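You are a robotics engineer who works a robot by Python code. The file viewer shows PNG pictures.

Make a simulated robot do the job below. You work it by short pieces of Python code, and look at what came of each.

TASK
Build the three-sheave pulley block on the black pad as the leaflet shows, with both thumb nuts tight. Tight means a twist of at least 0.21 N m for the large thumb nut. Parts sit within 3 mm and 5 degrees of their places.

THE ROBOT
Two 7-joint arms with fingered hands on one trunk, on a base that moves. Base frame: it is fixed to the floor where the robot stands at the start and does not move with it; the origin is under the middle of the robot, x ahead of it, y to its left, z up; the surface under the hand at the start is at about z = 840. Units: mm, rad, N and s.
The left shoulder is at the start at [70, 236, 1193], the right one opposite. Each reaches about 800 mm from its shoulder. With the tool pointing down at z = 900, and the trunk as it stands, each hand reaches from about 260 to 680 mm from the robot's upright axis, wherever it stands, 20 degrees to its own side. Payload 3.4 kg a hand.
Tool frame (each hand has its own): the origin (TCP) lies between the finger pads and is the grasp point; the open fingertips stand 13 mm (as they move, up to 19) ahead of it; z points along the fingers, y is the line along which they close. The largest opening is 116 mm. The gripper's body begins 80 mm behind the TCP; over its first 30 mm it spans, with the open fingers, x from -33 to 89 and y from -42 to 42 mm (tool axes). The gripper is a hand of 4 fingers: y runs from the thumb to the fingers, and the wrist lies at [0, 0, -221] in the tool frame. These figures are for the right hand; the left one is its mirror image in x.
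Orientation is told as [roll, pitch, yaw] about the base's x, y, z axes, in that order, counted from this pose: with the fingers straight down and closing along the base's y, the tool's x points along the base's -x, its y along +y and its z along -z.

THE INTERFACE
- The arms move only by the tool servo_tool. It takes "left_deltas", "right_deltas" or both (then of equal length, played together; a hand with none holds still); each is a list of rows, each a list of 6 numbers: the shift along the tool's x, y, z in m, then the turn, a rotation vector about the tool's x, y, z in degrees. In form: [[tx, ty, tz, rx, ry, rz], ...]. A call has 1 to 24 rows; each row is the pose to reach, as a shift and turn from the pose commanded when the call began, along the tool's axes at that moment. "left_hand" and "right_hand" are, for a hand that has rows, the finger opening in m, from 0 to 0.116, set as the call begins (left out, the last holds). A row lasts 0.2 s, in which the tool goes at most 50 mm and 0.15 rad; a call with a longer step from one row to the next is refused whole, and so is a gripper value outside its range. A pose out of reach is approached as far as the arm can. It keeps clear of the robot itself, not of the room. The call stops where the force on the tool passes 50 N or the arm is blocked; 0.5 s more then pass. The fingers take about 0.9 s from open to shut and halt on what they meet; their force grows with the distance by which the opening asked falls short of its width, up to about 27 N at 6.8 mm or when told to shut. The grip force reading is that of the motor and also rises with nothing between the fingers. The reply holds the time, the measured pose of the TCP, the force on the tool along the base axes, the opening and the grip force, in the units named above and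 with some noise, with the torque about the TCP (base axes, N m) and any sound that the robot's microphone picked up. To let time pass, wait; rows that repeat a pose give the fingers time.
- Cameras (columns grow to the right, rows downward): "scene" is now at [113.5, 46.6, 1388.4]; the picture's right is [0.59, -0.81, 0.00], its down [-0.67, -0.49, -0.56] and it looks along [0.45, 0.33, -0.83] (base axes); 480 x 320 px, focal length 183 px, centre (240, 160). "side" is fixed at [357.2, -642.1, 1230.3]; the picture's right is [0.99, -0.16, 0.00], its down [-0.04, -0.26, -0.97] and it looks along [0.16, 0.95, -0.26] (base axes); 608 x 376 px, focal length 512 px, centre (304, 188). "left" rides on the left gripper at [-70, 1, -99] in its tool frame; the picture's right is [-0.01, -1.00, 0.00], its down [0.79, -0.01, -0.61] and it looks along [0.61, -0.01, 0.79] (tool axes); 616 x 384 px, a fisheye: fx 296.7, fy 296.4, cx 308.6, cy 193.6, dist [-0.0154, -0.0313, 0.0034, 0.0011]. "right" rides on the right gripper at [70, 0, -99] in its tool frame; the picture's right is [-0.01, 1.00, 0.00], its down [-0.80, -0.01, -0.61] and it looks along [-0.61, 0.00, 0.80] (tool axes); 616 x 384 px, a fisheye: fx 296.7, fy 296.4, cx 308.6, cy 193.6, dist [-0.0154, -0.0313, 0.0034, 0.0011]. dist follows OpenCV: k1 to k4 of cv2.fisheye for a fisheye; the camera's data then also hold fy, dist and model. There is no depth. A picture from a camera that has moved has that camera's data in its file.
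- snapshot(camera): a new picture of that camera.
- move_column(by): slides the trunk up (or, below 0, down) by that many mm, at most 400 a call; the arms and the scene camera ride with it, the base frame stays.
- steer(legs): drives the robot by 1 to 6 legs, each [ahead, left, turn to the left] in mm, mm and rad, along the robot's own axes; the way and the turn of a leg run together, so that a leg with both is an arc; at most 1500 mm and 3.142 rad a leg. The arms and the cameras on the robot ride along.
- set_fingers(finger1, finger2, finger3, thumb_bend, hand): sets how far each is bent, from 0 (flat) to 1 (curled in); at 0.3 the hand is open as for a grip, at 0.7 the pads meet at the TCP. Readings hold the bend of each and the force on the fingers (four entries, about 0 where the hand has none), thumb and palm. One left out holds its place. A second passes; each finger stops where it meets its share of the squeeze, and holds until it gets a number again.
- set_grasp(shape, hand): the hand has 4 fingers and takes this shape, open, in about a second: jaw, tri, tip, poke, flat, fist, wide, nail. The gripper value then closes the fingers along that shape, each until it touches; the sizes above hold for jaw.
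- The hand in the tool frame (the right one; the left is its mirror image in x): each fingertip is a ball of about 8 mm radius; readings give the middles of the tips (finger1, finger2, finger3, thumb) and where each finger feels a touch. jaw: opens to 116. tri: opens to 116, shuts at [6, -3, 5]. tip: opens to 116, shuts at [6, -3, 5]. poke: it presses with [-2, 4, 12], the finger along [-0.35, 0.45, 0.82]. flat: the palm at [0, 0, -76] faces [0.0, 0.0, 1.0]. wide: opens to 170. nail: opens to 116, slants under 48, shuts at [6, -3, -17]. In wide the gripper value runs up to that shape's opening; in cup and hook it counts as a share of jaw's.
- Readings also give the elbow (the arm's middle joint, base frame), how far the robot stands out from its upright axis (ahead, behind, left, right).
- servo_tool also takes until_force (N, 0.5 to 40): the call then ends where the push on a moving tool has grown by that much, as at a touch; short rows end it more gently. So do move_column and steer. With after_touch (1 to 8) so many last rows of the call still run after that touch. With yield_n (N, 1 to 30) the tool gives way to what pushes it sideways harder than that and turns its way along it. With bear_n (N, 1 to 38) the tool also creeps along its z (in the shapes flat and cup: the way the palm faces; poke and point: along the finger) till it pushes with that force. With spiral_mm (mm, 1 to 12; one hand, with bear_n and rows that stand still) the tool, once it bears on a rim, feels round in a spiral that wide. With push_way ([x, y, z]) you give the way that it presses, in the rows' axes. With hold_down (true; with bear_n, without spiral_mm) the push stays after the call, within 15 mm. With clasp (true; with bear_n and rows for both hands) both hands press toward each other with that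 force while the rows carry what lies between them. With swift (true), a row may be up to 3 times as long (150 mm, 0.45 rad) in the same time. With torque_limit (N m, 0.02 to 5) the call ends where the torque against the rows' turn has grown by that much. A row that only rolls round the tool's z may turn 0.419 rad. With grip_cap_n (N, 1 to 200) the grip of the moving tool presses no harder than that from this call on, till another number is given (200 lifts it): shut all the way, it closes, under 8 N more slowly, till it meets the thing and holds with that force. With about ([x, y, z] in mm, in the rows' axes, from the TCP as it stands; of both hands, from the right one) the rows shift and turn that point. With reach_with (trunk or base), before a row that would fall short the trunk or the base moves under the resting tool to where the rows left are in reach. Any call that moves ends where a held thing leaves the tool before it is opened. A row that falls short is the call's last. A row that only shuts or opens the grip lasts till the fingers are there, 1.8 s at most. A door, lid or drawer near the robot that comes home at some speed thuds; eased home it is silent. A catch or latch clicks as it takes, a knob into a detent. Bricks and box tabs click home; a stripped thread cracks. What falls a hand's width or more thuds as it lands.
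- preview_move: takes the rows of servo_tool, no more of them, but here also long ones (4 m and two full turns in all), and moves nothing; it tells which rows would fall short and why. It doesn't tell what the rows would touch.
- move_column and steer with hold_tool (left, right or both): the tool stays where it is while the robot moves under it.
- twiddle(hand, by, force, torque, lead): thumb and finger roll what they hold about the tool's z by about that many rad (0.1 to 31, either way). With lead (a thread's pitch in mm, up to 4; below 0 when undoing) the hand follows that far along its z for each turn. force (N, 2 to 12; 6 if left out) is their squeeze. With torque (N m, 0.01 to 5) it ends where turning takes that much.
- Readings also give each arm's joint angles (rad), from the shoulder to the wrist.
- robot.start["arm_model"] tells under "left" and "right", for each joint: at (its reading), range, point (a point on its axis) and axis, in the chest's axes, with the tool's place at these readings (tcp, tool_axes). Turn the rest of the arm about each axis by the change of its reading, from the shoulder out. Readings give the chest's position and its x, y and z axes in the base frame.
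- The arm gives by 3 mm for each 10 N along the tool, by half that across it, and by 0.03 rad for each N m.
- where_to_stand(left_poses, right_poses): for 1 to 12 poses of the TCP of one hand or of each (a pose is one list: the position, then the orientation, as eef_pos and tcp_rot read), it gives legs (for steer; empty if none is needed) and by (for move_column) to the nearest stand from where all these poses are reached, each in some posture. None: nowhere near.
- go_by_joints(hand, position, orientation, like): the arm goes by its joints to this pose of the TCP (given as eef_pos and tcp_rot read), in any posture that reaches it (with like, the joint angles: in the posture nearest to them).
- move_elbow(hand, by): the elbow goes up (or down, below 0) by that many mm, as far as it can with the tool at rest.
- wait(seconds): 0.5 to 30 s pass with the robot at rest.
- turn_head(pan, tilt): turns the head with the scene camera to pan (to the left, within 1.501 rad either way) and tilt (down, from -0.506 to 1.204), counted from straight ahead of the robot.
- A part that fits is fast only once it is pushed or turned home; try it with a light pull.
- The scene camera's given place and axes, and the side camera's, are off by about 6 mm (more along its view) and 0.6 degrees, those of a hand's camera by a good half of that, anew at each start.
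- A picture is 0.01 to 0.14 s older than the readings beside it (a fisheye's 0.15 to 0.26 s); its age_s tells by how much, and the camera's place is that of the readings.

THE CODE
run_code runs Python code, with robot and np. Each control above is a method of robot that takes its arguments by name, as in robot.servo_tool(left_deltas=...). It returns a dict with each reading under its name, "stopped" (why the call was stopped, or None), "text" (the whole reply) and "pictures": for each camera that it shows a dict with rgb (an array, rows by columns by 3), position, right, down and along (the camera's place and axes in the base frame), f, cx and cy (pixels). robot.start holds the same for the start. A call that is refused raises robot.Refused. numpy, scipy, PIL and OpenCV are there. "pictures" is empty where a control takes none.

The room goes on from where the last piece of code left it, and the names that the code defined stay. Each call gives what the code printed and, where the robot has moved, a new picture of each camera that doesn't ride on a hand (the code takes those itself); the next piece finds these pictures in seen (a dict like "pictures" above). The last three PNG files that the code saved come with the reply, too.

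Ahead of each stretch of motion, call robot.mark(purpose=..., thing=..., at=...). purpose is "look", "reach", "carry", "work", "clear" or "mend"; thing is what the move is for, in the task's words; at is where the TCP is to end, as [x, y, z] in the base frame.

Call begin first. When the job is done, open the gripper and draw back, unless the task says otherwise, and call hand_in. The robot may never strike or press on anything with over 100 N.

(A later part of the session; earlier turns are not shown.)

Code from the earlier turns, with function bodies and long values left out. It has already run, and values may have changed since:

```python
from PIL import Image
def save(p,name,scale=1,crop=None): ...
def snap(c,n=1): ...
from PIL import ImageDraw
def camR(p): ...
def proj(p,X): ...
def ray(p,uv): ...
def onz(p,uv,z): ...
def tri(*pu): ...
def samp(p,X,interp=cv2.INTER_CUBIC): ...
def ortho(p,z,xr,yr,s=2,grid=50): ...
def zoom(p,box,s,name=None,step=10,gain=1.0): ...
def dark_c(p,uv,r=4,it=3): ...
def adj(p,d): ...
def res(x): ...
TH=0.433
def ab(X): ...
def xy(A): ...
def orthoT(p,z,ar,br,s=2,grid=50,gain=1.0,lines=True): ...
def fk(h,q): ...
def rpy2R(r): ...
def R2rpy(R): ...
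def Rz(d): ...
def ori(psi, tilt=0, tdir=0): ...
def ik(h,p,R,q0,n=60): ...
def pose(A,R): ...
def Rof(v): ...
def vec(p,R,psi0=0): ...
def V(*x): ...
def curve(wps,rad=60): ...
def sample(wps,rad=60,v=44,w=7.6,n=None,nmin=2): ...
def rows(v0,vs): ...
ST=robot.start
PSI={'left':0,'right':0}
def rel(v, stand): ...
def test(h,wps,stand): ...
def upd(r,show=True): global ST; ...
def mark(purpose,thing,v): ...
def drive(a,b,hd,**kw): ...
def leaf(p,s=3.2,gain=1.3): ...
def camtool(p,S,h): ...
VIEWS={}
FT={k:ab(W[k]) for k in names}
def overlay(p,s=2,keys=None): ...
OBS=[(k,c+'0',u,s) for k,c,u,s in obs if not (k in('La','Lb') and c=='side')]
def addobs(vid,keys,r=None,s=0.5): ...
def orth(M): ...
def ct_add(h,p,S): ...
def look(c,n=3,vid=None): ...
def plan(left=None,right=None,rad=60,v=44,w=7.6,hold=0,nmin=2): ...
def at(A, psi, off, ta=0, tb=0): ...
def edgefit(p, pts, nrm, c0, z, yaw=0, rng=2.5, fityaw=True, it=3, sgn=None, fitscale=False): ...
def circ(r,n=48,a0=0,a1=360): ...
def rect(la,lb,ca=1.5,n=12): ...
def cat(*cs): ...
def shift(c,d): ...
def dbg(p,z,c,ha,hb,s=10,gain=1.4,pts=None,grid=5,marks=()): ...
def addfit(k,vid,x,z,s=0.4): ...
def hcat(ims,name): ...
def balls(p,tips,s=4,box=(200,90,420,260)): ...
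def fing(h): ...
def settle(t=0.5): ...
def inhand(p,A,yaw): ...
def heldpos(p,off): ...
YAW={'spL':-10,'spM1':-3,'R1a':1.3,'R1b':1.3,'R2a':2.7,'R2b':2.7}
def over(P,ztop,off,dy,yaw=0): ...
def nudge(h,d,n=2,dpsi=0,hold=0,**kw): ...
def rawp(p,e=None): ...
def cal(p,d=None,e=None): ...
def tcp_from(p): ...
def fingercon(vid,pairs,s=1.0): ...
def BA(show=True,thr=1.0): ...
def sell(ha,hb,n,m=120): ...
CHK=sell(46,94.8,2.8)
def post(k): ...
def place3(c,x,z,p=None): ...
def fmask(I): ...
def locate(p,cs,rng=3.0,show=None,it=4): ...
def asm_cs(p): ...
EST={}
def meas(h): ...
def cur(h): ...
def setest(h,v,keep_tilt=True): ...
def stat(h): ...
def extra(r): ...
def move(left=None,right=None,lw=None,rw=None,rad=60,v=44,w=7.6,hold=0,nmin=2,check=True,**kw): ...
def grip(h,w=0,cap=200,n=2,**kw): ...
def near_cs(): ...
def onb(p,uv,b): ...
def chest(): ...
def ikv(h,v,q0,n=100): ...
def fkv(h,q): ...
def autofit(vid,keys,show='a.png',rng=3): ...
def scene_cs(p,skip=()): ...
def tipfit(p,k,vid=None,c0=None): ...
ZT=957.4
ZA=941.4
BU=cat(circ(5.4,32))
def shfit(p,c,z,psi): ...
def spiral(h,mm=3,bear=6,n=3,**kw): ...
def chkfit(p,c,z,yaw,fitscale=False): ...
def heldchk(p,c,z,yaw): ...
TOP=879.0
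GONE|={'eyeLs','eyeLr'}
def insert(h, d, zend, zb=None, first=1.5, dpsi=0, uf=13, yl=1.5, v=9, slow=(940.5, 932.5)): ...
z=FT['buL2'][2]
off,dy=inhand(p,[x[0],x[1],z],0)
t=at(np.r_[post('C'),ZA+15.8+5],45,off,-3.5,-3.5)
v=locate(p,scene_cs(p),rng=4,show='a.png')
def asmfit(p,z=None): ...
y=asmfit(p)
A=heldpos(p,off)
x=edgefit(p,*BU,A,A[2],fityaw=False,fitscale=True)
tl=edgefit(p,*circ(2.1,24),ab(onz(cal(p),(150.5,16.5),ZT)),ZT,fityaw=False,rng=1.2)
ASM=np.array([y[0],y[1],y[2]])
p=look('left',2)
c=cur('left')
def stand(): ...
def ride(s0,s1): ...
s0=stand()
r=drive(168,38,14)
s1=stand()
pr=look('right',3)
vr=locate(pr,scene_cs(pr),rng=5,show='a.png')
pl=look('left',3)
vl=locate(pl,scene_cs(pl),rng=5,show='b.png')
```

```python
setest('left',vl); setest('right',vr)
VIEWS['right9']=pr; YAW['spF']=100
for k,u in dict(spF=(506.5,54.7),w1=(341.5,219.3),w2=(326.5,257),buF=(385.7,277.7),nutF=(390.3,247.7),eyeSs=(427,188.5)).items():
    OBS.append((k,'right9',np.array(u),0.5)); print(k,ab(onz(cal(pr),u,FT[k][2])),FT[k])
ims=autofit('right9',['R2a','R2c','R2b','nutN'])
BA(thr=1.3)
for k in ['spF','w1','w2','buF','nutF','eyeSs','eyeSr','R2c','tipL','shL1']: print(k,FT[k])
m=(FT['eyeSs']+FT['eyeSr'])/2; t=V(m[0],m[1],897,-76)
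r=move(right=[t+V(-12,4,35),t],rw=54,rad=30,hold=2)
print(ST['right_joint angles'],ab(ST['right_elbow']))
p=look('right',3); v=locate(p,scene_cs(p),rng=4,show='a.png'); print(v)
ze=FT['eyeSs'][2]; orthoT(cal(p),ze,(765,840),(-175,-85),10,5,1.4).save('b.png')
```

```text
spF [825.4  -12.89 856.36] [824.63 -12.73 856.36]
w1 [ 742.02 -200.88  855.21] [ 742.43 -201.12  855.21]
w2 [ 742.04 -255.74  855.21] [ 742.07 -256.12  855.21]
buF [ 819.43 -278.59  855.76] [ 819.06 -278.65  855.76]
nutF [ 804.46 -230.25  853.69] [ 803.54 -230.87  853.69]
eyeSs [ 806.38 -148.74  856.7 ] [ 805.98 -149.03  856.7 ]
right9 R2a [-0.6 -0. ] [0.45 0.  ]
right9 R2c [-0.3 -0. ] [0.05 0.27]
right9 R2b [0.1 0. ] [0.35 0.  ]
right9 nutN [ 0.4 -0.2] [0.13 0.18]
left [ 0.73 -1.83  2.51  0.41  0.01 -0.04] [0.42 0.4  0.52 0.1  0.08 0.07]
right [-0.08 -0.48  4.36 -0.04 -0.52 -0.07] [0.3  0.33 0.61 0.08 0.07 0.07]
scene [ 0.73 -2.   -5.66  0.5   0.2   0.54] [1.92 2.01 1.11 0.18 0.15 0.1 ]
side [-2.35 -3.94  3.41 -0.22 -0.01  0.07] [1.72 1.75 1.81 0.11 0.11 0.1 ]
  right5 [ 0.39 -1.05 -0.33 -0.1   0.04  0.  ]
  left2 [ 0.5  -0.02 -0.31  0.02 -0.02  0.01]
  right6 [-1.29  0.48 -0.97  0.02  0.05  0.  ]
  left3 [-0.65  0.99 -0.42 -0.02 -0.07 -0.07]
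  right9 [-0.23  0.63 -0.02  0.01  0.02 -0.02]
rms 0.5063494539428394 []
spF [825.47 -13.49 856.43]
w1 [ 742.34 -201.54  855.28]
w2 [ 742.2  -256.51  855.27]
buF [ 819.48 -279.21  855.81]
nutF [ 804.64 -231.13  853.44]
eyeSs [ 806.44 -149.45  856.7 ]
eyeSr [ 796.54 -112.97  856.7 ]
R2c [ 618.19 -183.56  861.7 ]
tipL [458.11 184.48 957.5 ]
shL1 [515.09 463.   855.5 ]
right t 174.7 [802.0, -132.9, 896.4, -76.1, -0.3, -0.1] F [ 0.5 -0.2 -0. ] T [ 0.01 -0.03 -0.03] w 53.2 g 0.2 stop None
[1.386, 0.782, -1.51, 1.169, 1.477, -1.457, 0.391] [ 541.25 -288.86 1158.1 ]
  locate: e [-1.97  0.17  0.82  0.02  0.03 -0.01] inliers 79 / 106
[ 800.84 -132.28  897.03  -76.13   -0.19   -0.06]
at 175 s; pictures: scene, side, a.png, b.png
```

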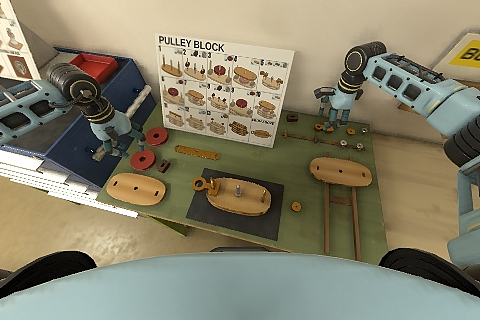

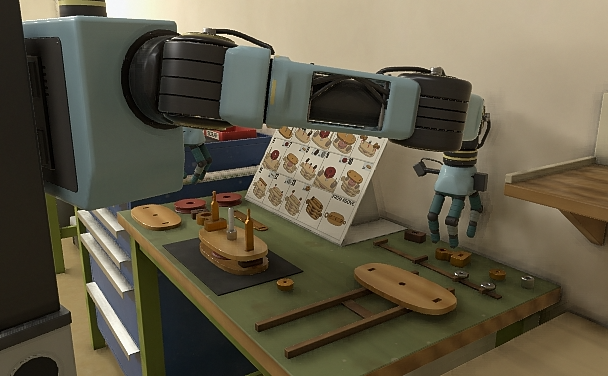

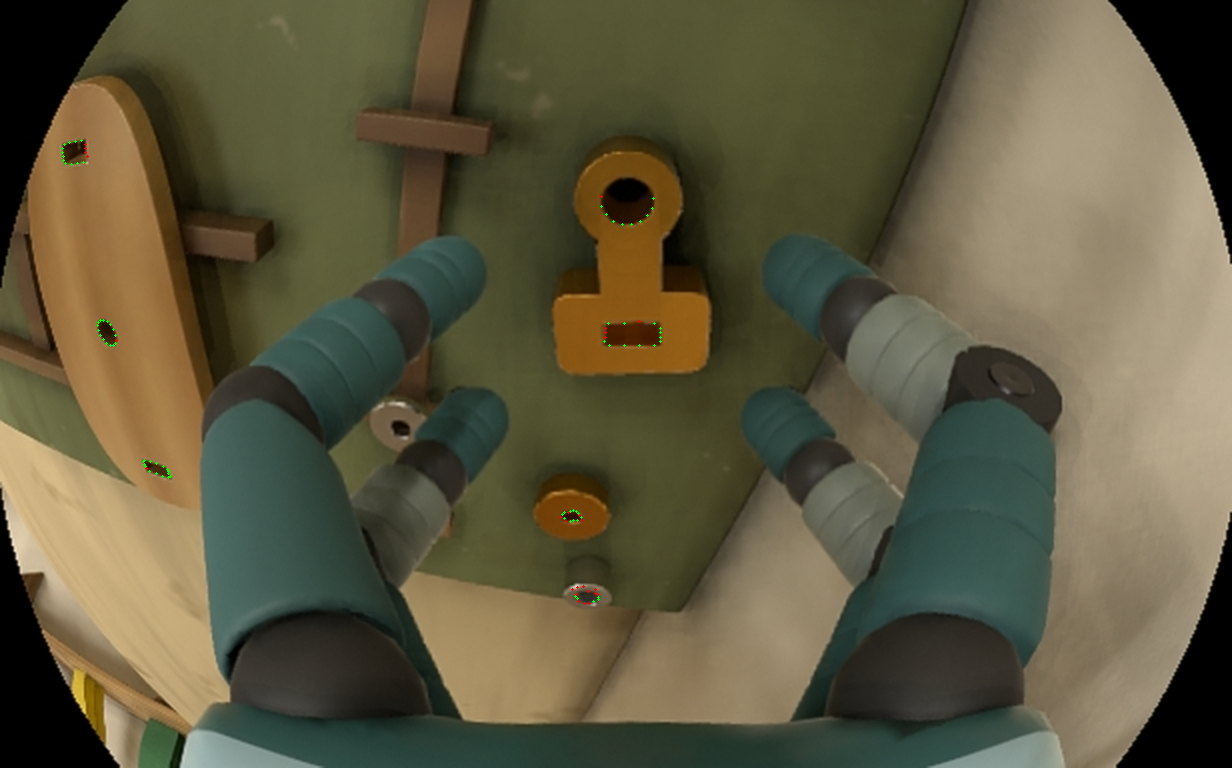

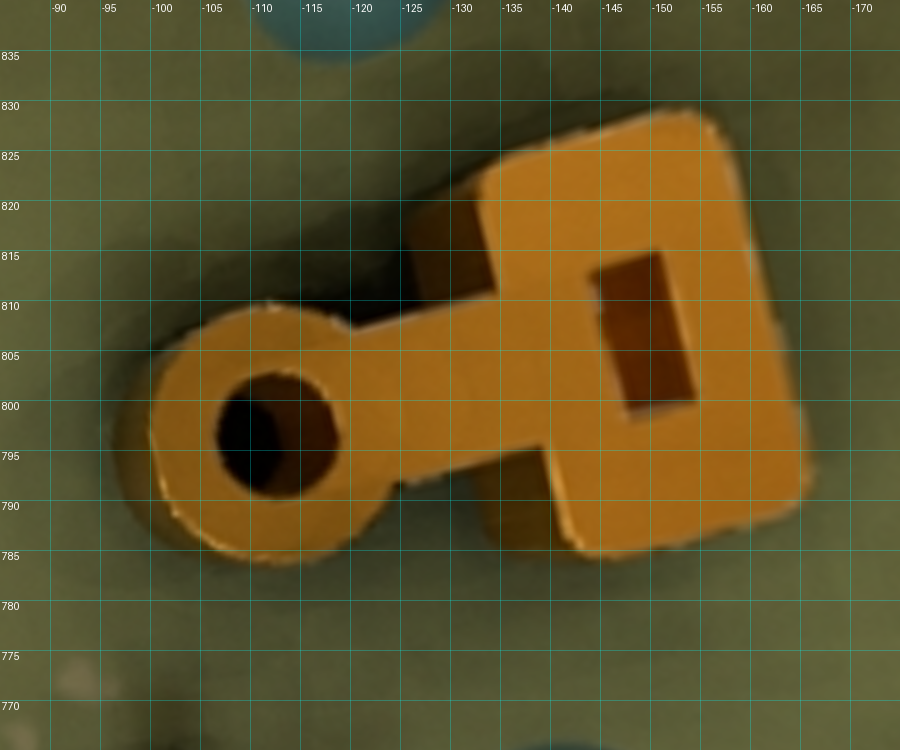

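```python
EYS=cat(rect(15.2,7.3,1.5,6),shift(circ(6.2,24),[0,37.8]),shift(circ(13,16,40,140),[0,37.8]),tuple(c[rect(42,26,7,8)[1][:,1]<-0.5] for c in rect(42,26,7,8)),(np.array([[s*8,t] for s in(-1,1) for t in np.linspace(15,25,6)],float),np.array([[s,0] for s in(-1,1) for t in range(6)],float)))
x=edgefit(p,*EYS,FT['eyeSs'],ze,15,rng=1.8,it=4,fitscale=True); print(x,edgefit.dbg[1:])
setest('right',v)
g=at([x[0],x[1],850.3],x[2]-90,[-18.9,0,5]); print(g)
r=move(right=[g+V(0,0,18),g],rw=50,v=14,rad=10)
r=grip('right',0,cap=20,n=3)
settle(); stat('right'); fing('right')
p=look('right',3); v=locate(p,scene_cs(p,['eyeSs','eyeSr']),rng=4,show='a.png'); print(v)
x=edgefit(p,*EYS,x,ze,x[2],rng=2.5,it=5,fitscale=True); print(x,edgefit.dbg[1:]); dbg(p,ze,x+[-5,19,0],45,55,8).save('b.png')
```

```text
[ 806.6  -149.27   15.52] (np.float64(0.10242446821446624), np.float64(-0.022306639526134448))
[ 801.54 -131.06  855.3   -74.48    0.      0.  ]
right t 176.6 [801.9, -131.4, 852.3, -74.6, -0.3, -0.1] F [-0.3  0.7  4. ] T [ 0.03 -0.1   0.01] w 50.7 g 0.1 stop None
right t 178.7 [802.5, -131.2, 852.4, -74.6, -0.2, -0.0] F [1.5 0.3 4.4] T [ 0.01 -0.05 -0.06] w 28.8 g 19.9 stop None
  tip tips [[18.8, 17.5, 4.5], [-18.9, 24.5, 3.5], [-18.5, -26.4, 3.8], [18.2, -18.4, 2.8]] bend [0.64, 0.58, 0.57, 0.62] ff [21.4, 17.8, 17.5, 0.0, 17.7, 0.0] [('right_touch', [[19.5, 13.8, 6.0], [-19.5, 20.8, 4.5], [-19.5, -20.5, 3.5], [19.9, -13.1, 3.5]])]
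right t 179.2 [802.5, -131.3, 852.4, -74.6, -0.1, -0.0] F [1.7 0.2 3.2] T [ 0.09 -0.06 -0.03] w 28.6 g 19.5 stop None
  tip tips [[18.8, 17.5, 4.5], [-18.9, 24.5, 3.5], [-18.5, -26.4, 3.8], [18.2, -18.4, 2.8]] bend [0.64, 0.58, 0.57, 0.62] ff [21.5, 17.9, 17.8, 0.0, 17.7, 0.0] [('right_touch', [[20.2, 14.6, 6.7], [-19.1, 21.0, 3.3], [-18.5, -21.5, 4.3], [20.3, -12.2, 2.6]])]
  locate: e [-1.01 -0.55  0.69 -0.01  0.01 -0.01] inliers 13 / 16
[ 802.09 -131.92  853.11  -74.65   -0.11   -0.06]
[ 806.16 -148.49   15.13] (np.float64(0.09774087599964976), np.float64(-0.15314866030489785))
at 179 s; pictures: scene, side, a.png, b.png
```

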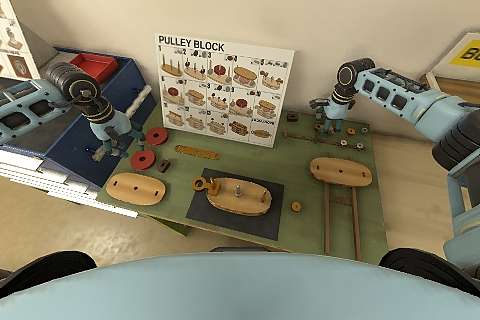

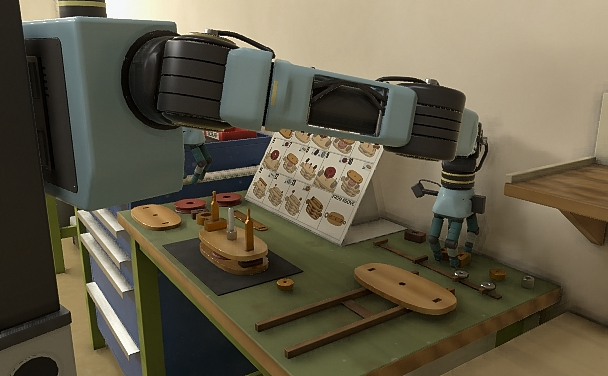

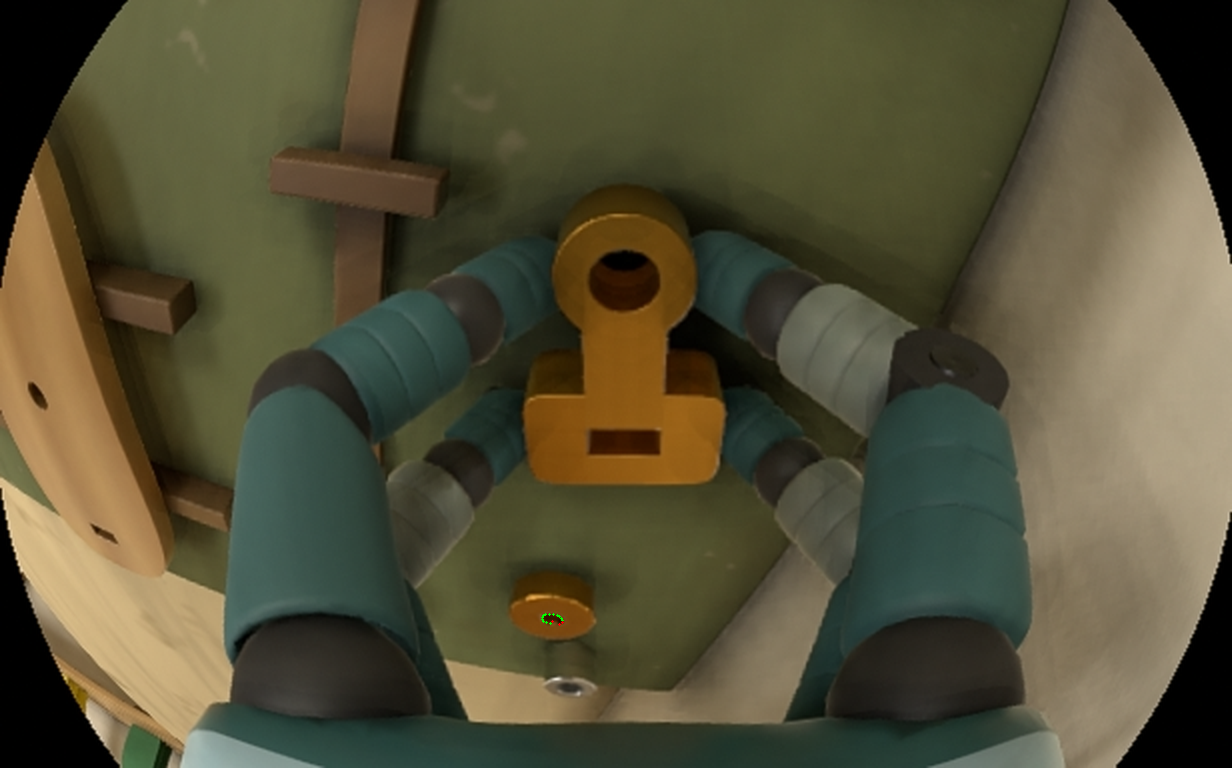

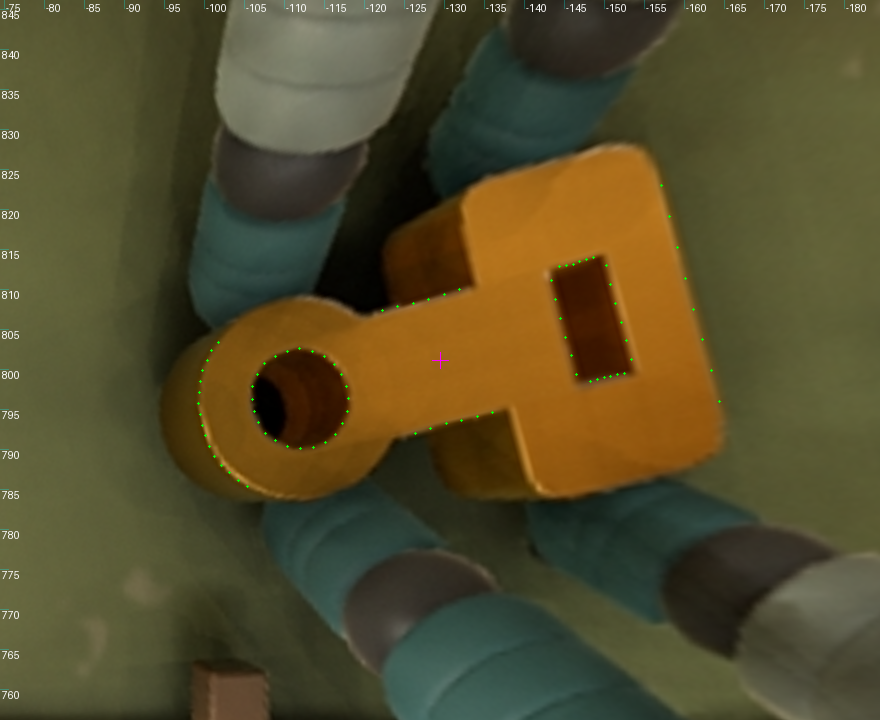

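```python
def heldfit(p,model,A,yaw,rng=2,zfix=False):
    z=A[2]; x=np.r_[A[:2],yaw]; c=ab(cal(p)['position'])
    for i in range(3):
        x=edgefit(p,*model,x,z,x[2],rng=rng if i==0 else 1.2,it=3)
        if zfix: break
        E=edgefit.dbg[0]; M=Rz(x[2])[:2,:2]; N=model[1]@M.T; rel_=model[0]@M.T; t=((E-x[:2]-rel_)*N).sum(1)
        Amat=np.c_[N,rel_[:,0]*N[:,1]-rel_[:,1]*N[:,0],(rel_*N).sum(1)]; w=np.ones(len(t))
        for m in range(8):
            d=np.linalg.solve(Amat.T@(Amat*w[:,None])+1e-6*np.eye(4),Amat.T@(w*t)); w=1/(1+((t-Amat@d)/0.25)**2)
        s=1+d[3]; z=c[2]-(c[2]-z)/s; x[:2]=c[:2]+(x[:2]+d[:2]-c[:2])/s
    x=edgefit(p,*model,x,z,x[2],rng=1.2,it=2)
    return x,z
x,zt=heldfit(p,EYS,np.r_[x[:2],ze],x[2]); off,dy=inhand(p,[x[0],x[1],zt],x[2]); print(x,zt,off,dy)
v[2]+=ze-zt; setest('right',v); GONE|={'eyeSs','eyeSr'}
t=at(np.r_[post('R'),ZT+16.7+5],180+ASM[2]-dy,off); print(t)
mark('carry','small eye',t-V(0,0,83))
c=cur('right')
r=move(right=[V(c[0]-8,c[1]+2,915,c[3]+8),V(530,-5,992,70),t],rad=[40,50],w=8.5,v=46); settle(); fing('right')
p=look('right',3); v=locate(p,scene_cs(p),rng=4,show='a.png'); print(v,ST['right_joint angles'])
y=asmfit(p)
A=heldpos(p,off); x,zt=heldfit(p,EYS,A,v[3]+dy); print(A,x,zt,post('R')); dbg(p,zt,x+[0,-15,0],40,55,8).save('b.png')
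hcat([dbg(p,z,post(k),14,14,14,1.3,pts=[]) for k,z in (('C',ZA),('L',ZT))],'c.png')
```

```text
[ 806.31 -149.09   15.16] 855.7977493532647 [-17.67  -0.49  -2.68] 89.80972612916744
[459.32  26.31 976.42  89.92   0.     0.  ]
right t 184.1 [458.7, 23.1, 980.2, 90.1, -0.1, -0.4] F [ 0.1  0.3 -2.8] T [-0.03  0.    0.01] w 28.1 g 19.9 stop None
  (estimate reset)
  tip tips [[18.8, 17.5, 4.5], [-18.9, 24.5, 3.5], [-18.5, -26.4, 3.8], [17.9, -16.6, 2.6]] bend [0.64, 0.58, 0.58, 0.62] ff [17.2, 19.5, 18.9, 0.0, 17.3, 0.0] [('right_touch', [[20.1, 12.7, 3.8], [-18.5, 20.9, 4.7], [-18.7, -21.4, 4.4], [19.1, -13.2, 2.9]])]
  locate: e [ 0.09  1.1  -1.25  0.02 -0.01  0.03] inliers 32 / 48
[458.23  24.16 979.84  90.07  -0.13  -0.34] [1.527, 0.696, -1.51, 2.436, 1.576, -1.623, -1.161]
  cheek [460.56 115.16   0.58] 0.21
[458.7   41.85 982.41] [458.93  41.73 179.07] 981.5638116488714 [459.84  43.98]
at 185 s; pictures: scene, side, a.png, b.png, c.png
```

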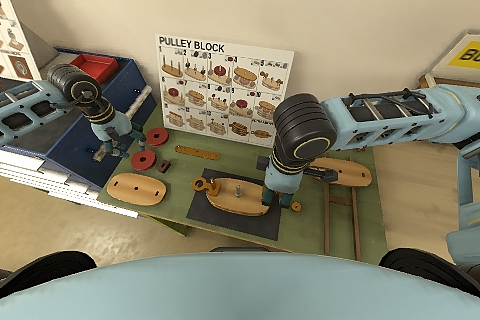

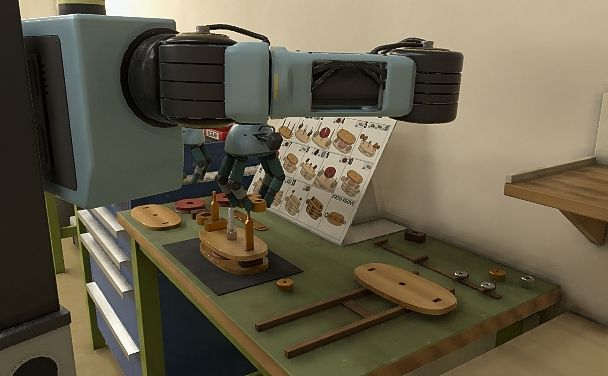

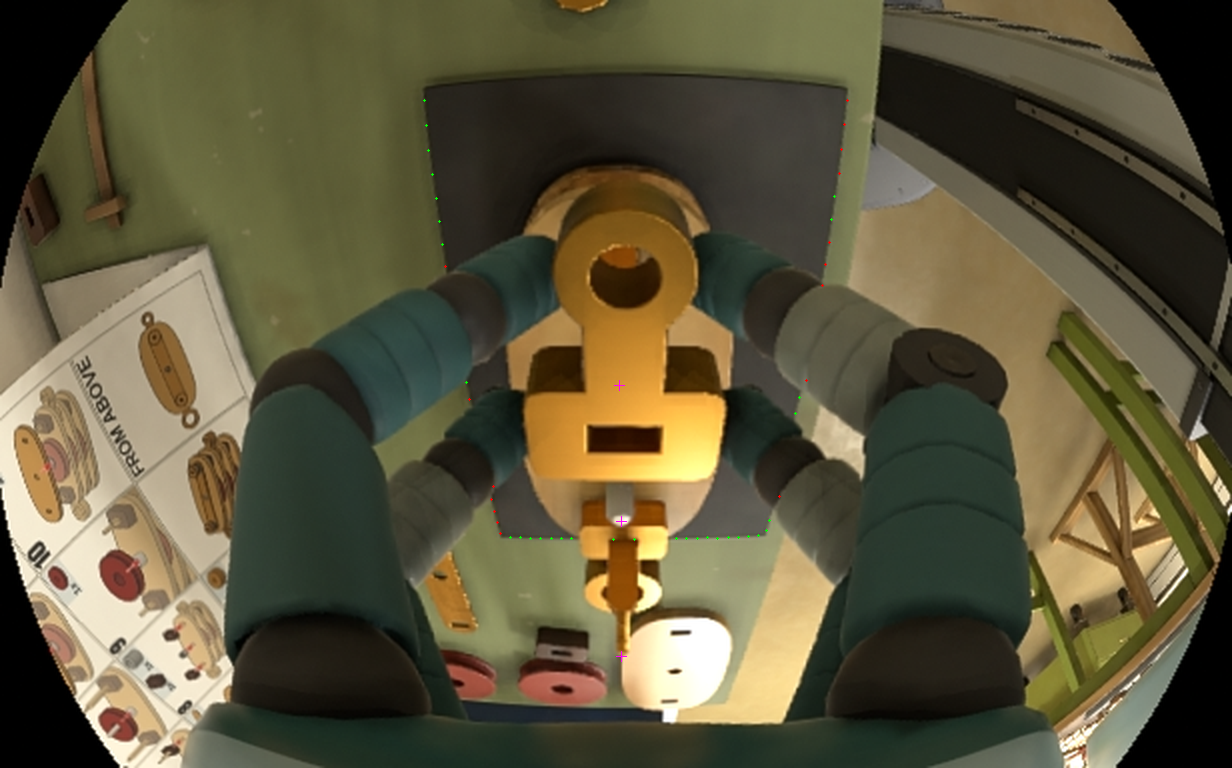

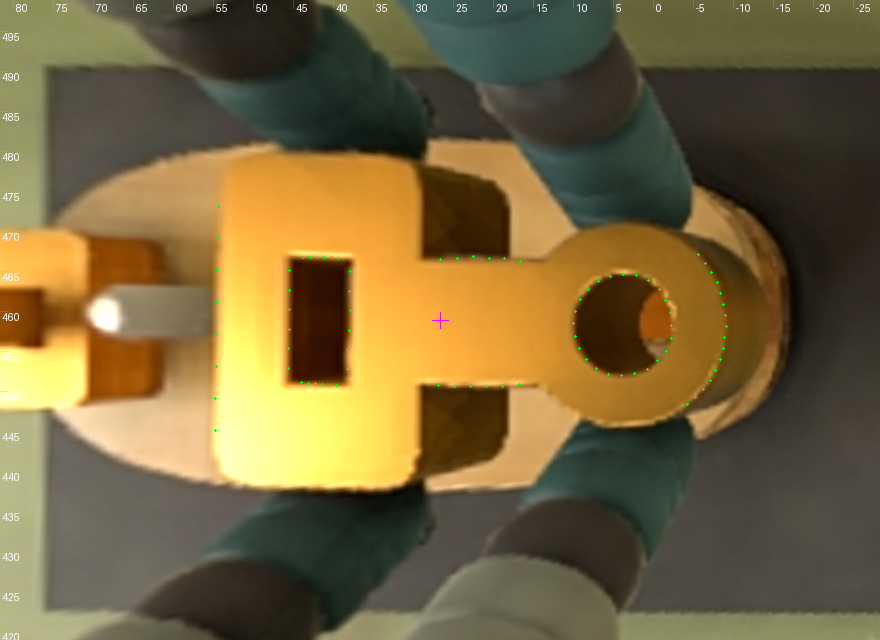

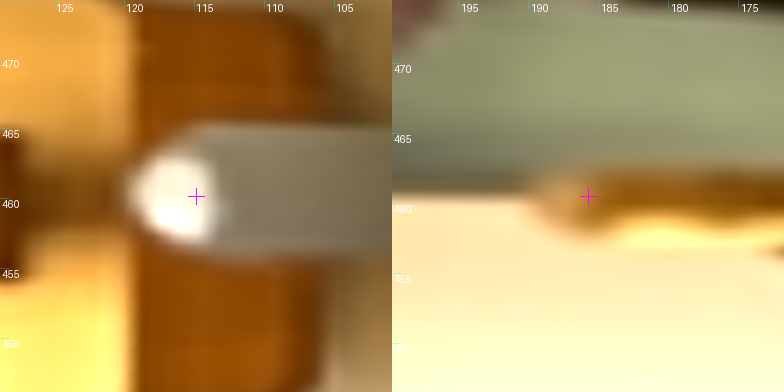

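```python
p=look('right',4)
v=locate(p,asm_cs(p)+scene_cs(p),show='a.png'); print(v)
y=asmfit(p)
x2=heldpos(p,off); print('slot',x2)
for k,z in (('R',957.4),('C',941.4),('L',957.4)):
    print(k,post(k),proj(cal(p),xy(np.r_[post(k),z])))
u=proj(cal(p),xy(x2)); print(u)
zoom(p,(int(u[0])-60,int(u[1])-90,int(u[0])+60,int(u[1])+40),7,'b.png',gain=1.3)
```

```text
locate: e [-0.14  0.6  -0.84  0.01 -0.01 -0.  ] inliers 68 / 104
[458.03  23.64 980.23  90.05  -0.14  -0.35]
  cheek [460.36 115.17   0.53] 0.28
slot [458.51  41.33 982.8 ]
R [459.84  43.98] [309.6  190.68]
C [460.18 114.88] [310.3  259.02]
L [460.51 185.78] [310.56 325.78]
[312.43 221.21]
at 185 s; pictures: a.png, b.png
```

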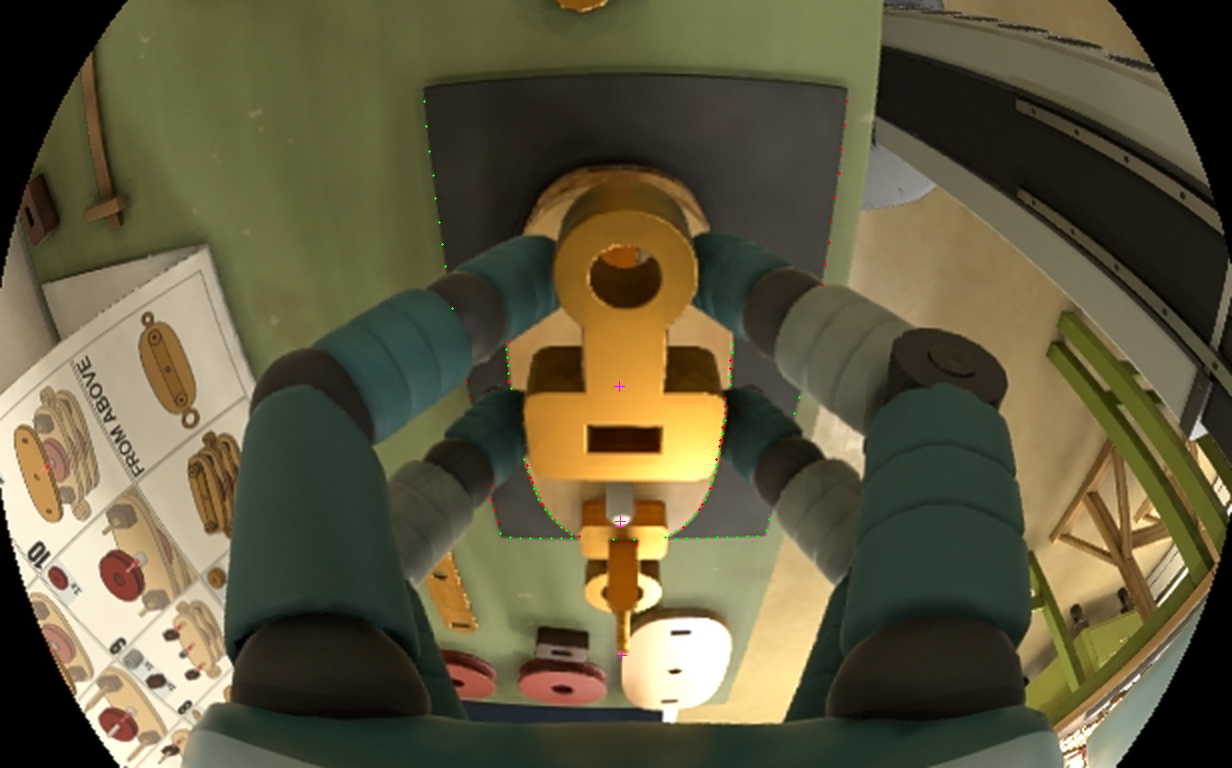

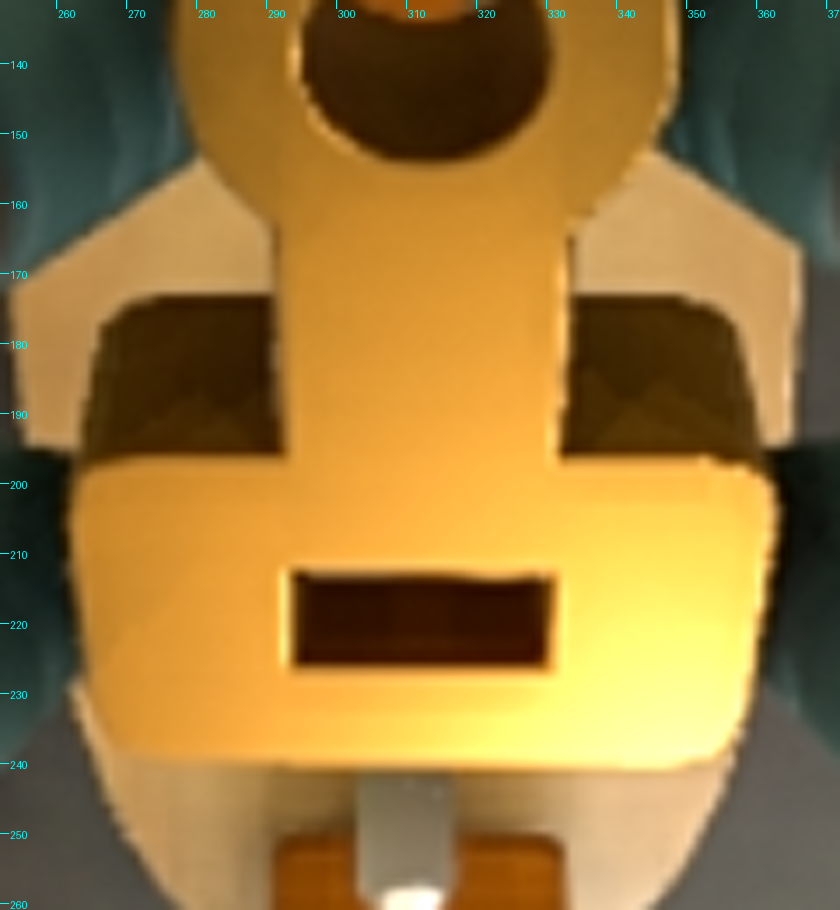

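```python
vv=(v+np.array([458.23,24.16,979.84,90.07,-0.13,-0.34]))/2
setest('right',vv)
mark('carry','small eye',V(460.4,27,893))
r=insert('right',np.array([2.2,3.1]),893.0,zb=964.9,dpsi=1.1)
print(r['stopped'])
```

```text
right t 190.1 [460.9, 26.9, 894.6, 91.1, -0.2, -0.4] F [0.  0.  0.3] T [ 0.04 -0.03  0.01] w 28.0 g 19.8 stop None
  tip tips [[18.8, 17.5, 4.5], [-18.9, 24.5, 3.5], [-18.5, -26.4, 3.8], [17.9, -16.6, 2.6]] bend [0.64, 0.58, 0.58, 0.62] ff [17.5, 19.7, 18.9, 0.0, 17.5, 0.1] [('right_touch', [[20.1, 12.7, 3.5], [-18.8, 20.8, 4.4], [-18.9, -21.0, 3.6], [19.2, -13.3, 2.7]])]
None
at 190 s; pictures: scene, side
```

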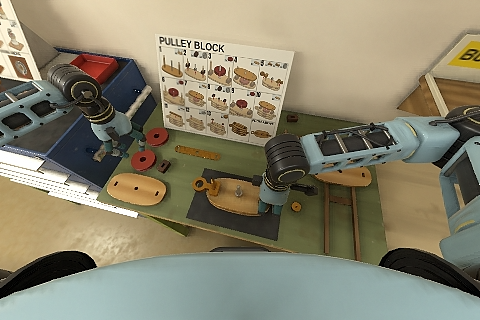

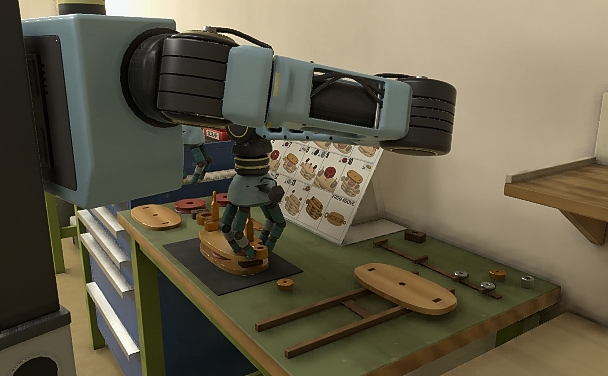

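```python
p=look('right',3)
Image.fromarray(np.clip(p['rgb']*1.2,0,255).astype(np.uint8)).resize((1232,768),Image.LANCZOS).save('a.png')
zoom(look('side',2),(170,170,300,290),7,'b.png',gain=1.3)
pl=look('left',3)
vl=locate(pl,scene_cs(pl),show='c.png'); print(vl, EST['left'])
print(shfit(pl,FT['shL1'],855.5,0))
print(FT['shL1'])
```

```text
locate: e [ 0.24 -0.36 -1.07 -0.01 -0.01 -0.  ] inliers 120 / 135
[517.   465.92 924.35  42.11   0.17   0.03] [517.12 465.57 924.6   42.12   0.     0.  ]
  hole [514.91 462.98   0.  ] (np.float64(0.08804979709367068), np.float64(-0.04466223481683261)) rim [515.07 463.18   0.  ] (np.float64(0.2093129471270543), np.float64(-0.10611561873241826))
[514.91 462.98   0.  ]
[515.09 463.   855.5 ]
at 190 s; pictures: a.png, b.png, c.png
```

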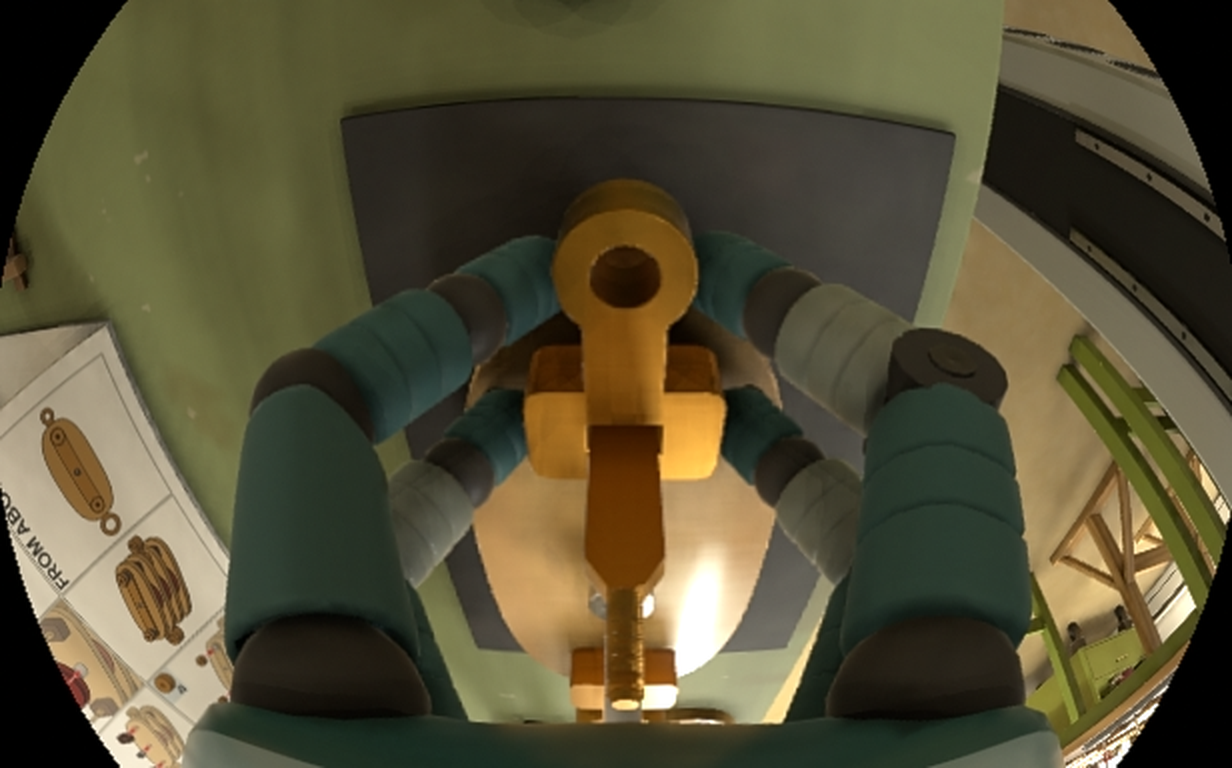

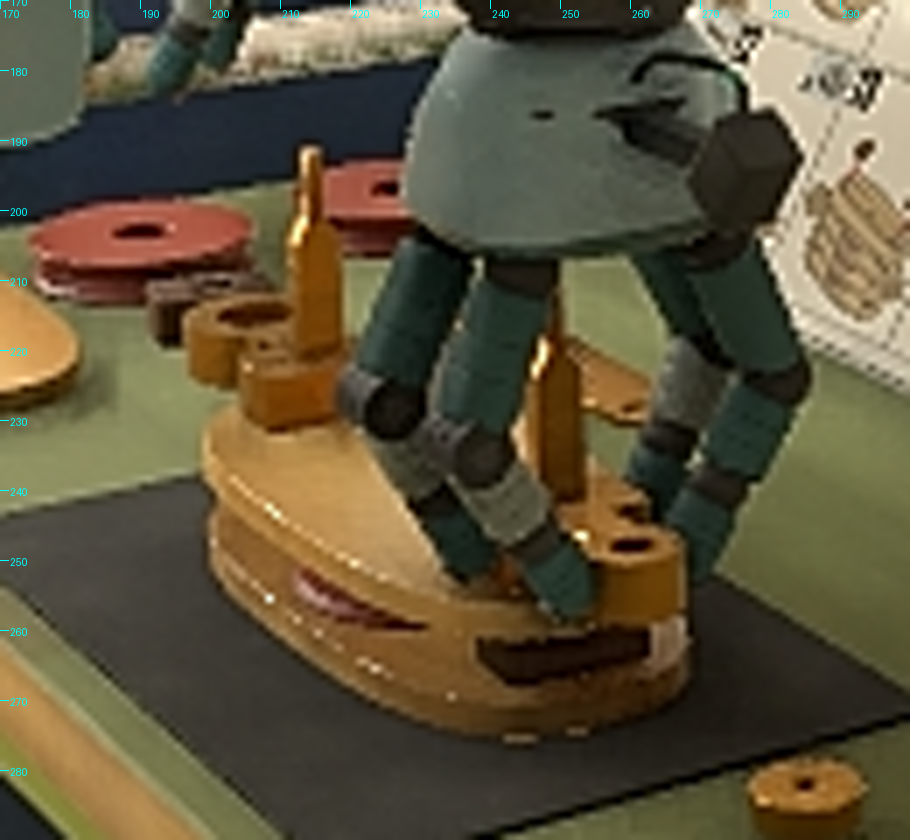

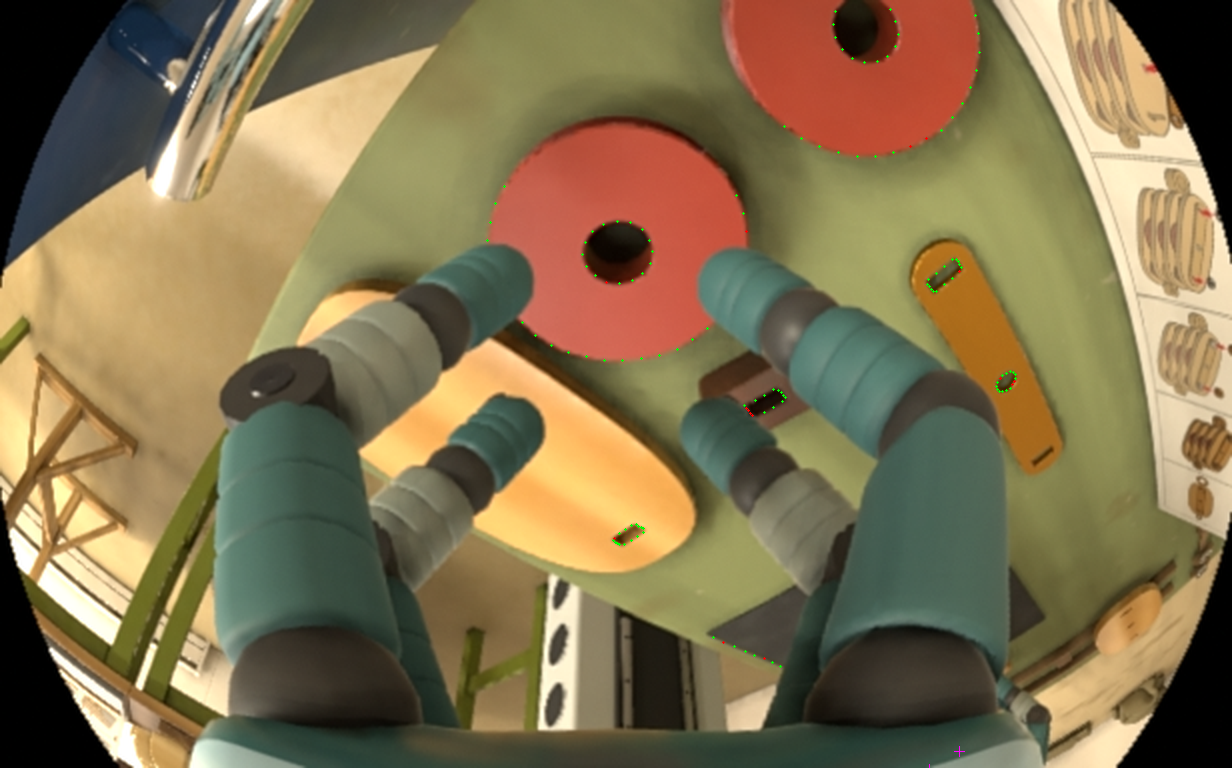

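```python
def move2(left=None,right=None,lw=None,rw=None,lwait=0,rwait=0,rad=60,v=44,w=7.6,hold=0,nmin=2,check=True,**kw):
    # like move, but a hand may wait some rows first (while its fingers open)
    T={h:x for h,x in (('left',left),('right',right)) if x is not None}; W={'left':lwait,'right':rwait}
    v0={h:cur(h) for h in T}
    n=max(len(sample([v0[h]]+list(T[h]),rad,v,w,nmin=nmin))+W[h] for h in T); a={}
    for h in T:
        vs=sample([v0[h]]+list(T[h]),rad,v,w,n=n-W[h]); vs=np.vstack([v0[h][None]]*W[h]+[vs]+[vs[-1:]]*hold)
        a[h+'_deltas']=rows(v0[h],vs)
    if check:
        t=robot.preview_move(**a)['text']
        if 'fall short' in t: raise Exception(t)
    if lw is not None: a['left_hand']=lw/1000
    if rw is not None: a['right_hand']=rw/1000
    r=upd(robot.servo_tool(**a,**kw))
    for h in T:
        e=np.array(T[h][-1],float)
        PSI[h]=e[3] if not r['stopped'] else (PSI[h]+e[3])/2
        m=stat(h)
        if r['stopped'] or np.linalg.norm((m-e)[:3])>4: setest(h,m,False); print('  (estimate reset)')
        else:
            e[:3]+=0.25*(m-e)[:3]; EST[h]=e
        PSI[h]=EST[h][3]
    extra(r); return r
setest('left',vl)
gl=V(515,463.1,855.0,42)
hr=V(617.5,-192,925,92.8)
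mark('reach','sheave',gl)
r=move2(left=[V(515,463.1,890,42),gl],right=[V(461,25,965,91),hr],lw=84,rw=108,rwait=2,rad=45,hold=1)
pl=look('left',3); vl=locate(pl,scene_cs(pl),show='a.png'); print(vl); print(shfit(pl,FT['shL1'],855.5,0))
p=look('right',3); v=locate(p,scene_cs(p),show='b.png'); print(v)
print(chkfit(p,FT['R2c'],861.7,2.8))
```

```text
left t 193.1 [514.3, 462.5, 855.6, 42.1, 0.2, -0.0] F [-0.6 -0.4  0.7] T [ 0.02 -0.03  0.01] w 83.1 g 0.1 stop None
right t 193.1 [620.2, -191.3, 923.0, 93.1, -0.2, 0.4] F [-0.4  0.2 -0.1] T [-0.04  0.03 -0.02] w 109.2 g 0.0 stop None
  locate: e [-0.37  0.53  0.53  0.03  0.02  0.01] inliers 115 / 154
[514.63 462.62 855.84  42.07   0.18  -0.08]
  hole [514.96 462.99   0.  ] (np.float64(0.09945563137583999), np.float64(0.111474073494816)) rim [515.38 463.26   0.  ] (np.float64(0.10629753864059915), np.float64(-0.15189521582480486))
[514.96 462.99   0.  ]
  locate: e [-0.63  0.03  0.05 -0.02  0.01 -0.07] inliers 40 / 76
[ 619.22 -191.22  924.16   92.97   -0.28    0.48]
  outline [ 618.37 -183.64    3.21] [ 0.11 -0.  ] holes [ 618.27 -183.85    3.25] [ 0.19 -0.02]
(array([ 618.37, -183.64,    3.21]), array([ 618.27, -183.85,    3.25]))
at 193 s; pictures: scene, side, a.png, b.png
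```

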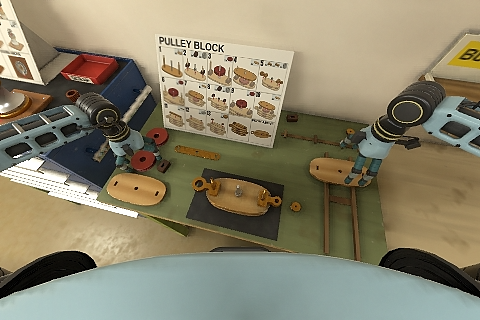

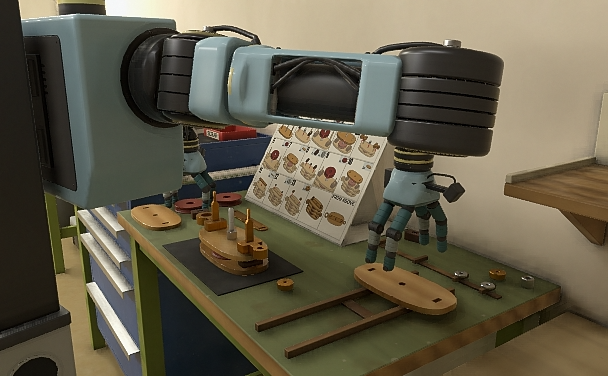

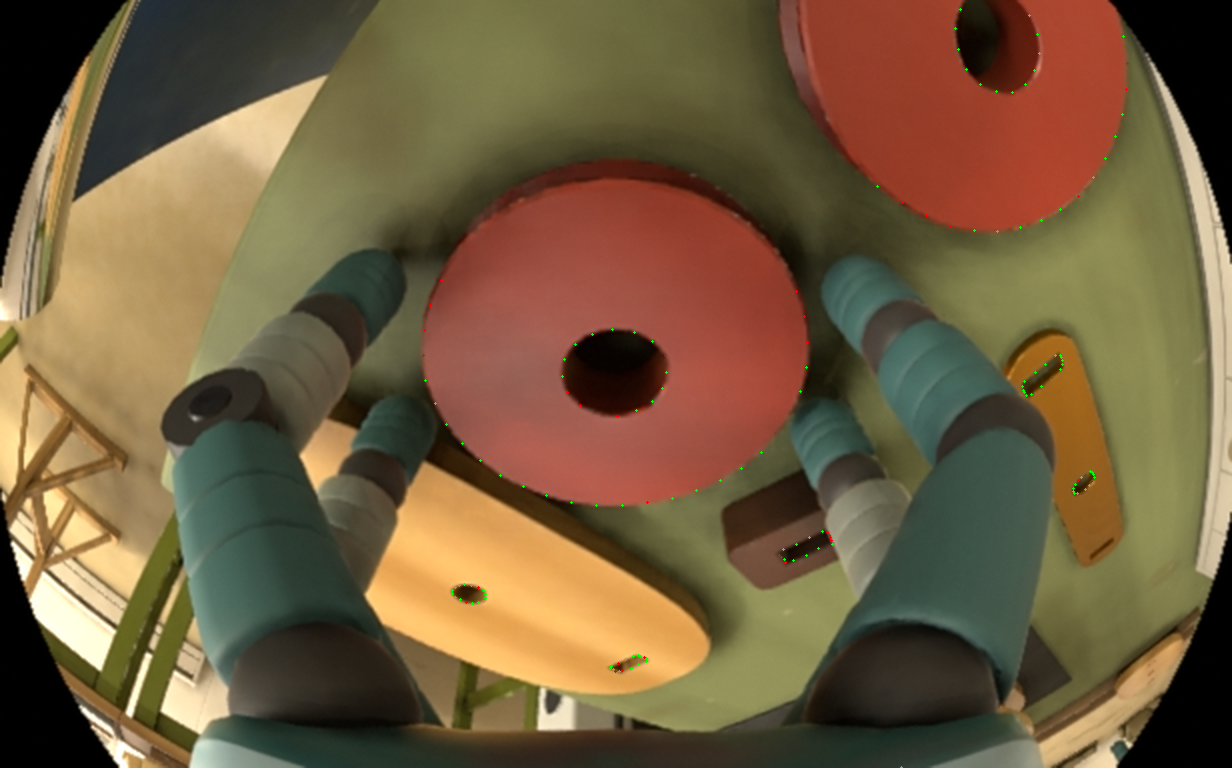

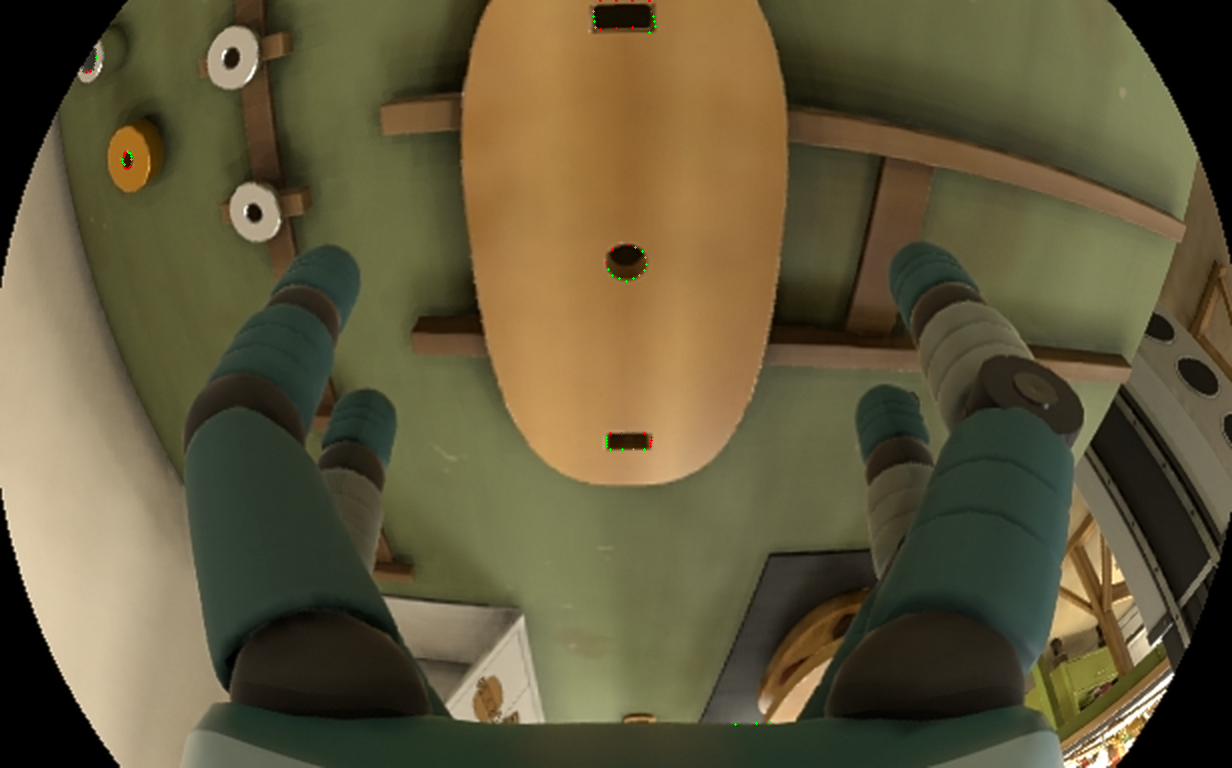

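```python
im=orthoT(cal(p),852,(520,720),(-290,-90),5,10,1.3,lines=False); d=ImageDraw.Draw(im)
g=V(618.3+8*0.056,-191,861.5,93.2)
for sx in (-19,19):
    for sy in (-62,-53,53,62):
        q=g[:3]+ab(Rof(g)@[sx,sy,4.5]); u,w_=(-90-q[1])*5,(720-q[0])*5; d.ellipse([u-35,w_-35,u+35,w_+35],outline=(255,0,255))
im.save('a.png')
```

```text
at 193 s; pictures: a.png
```

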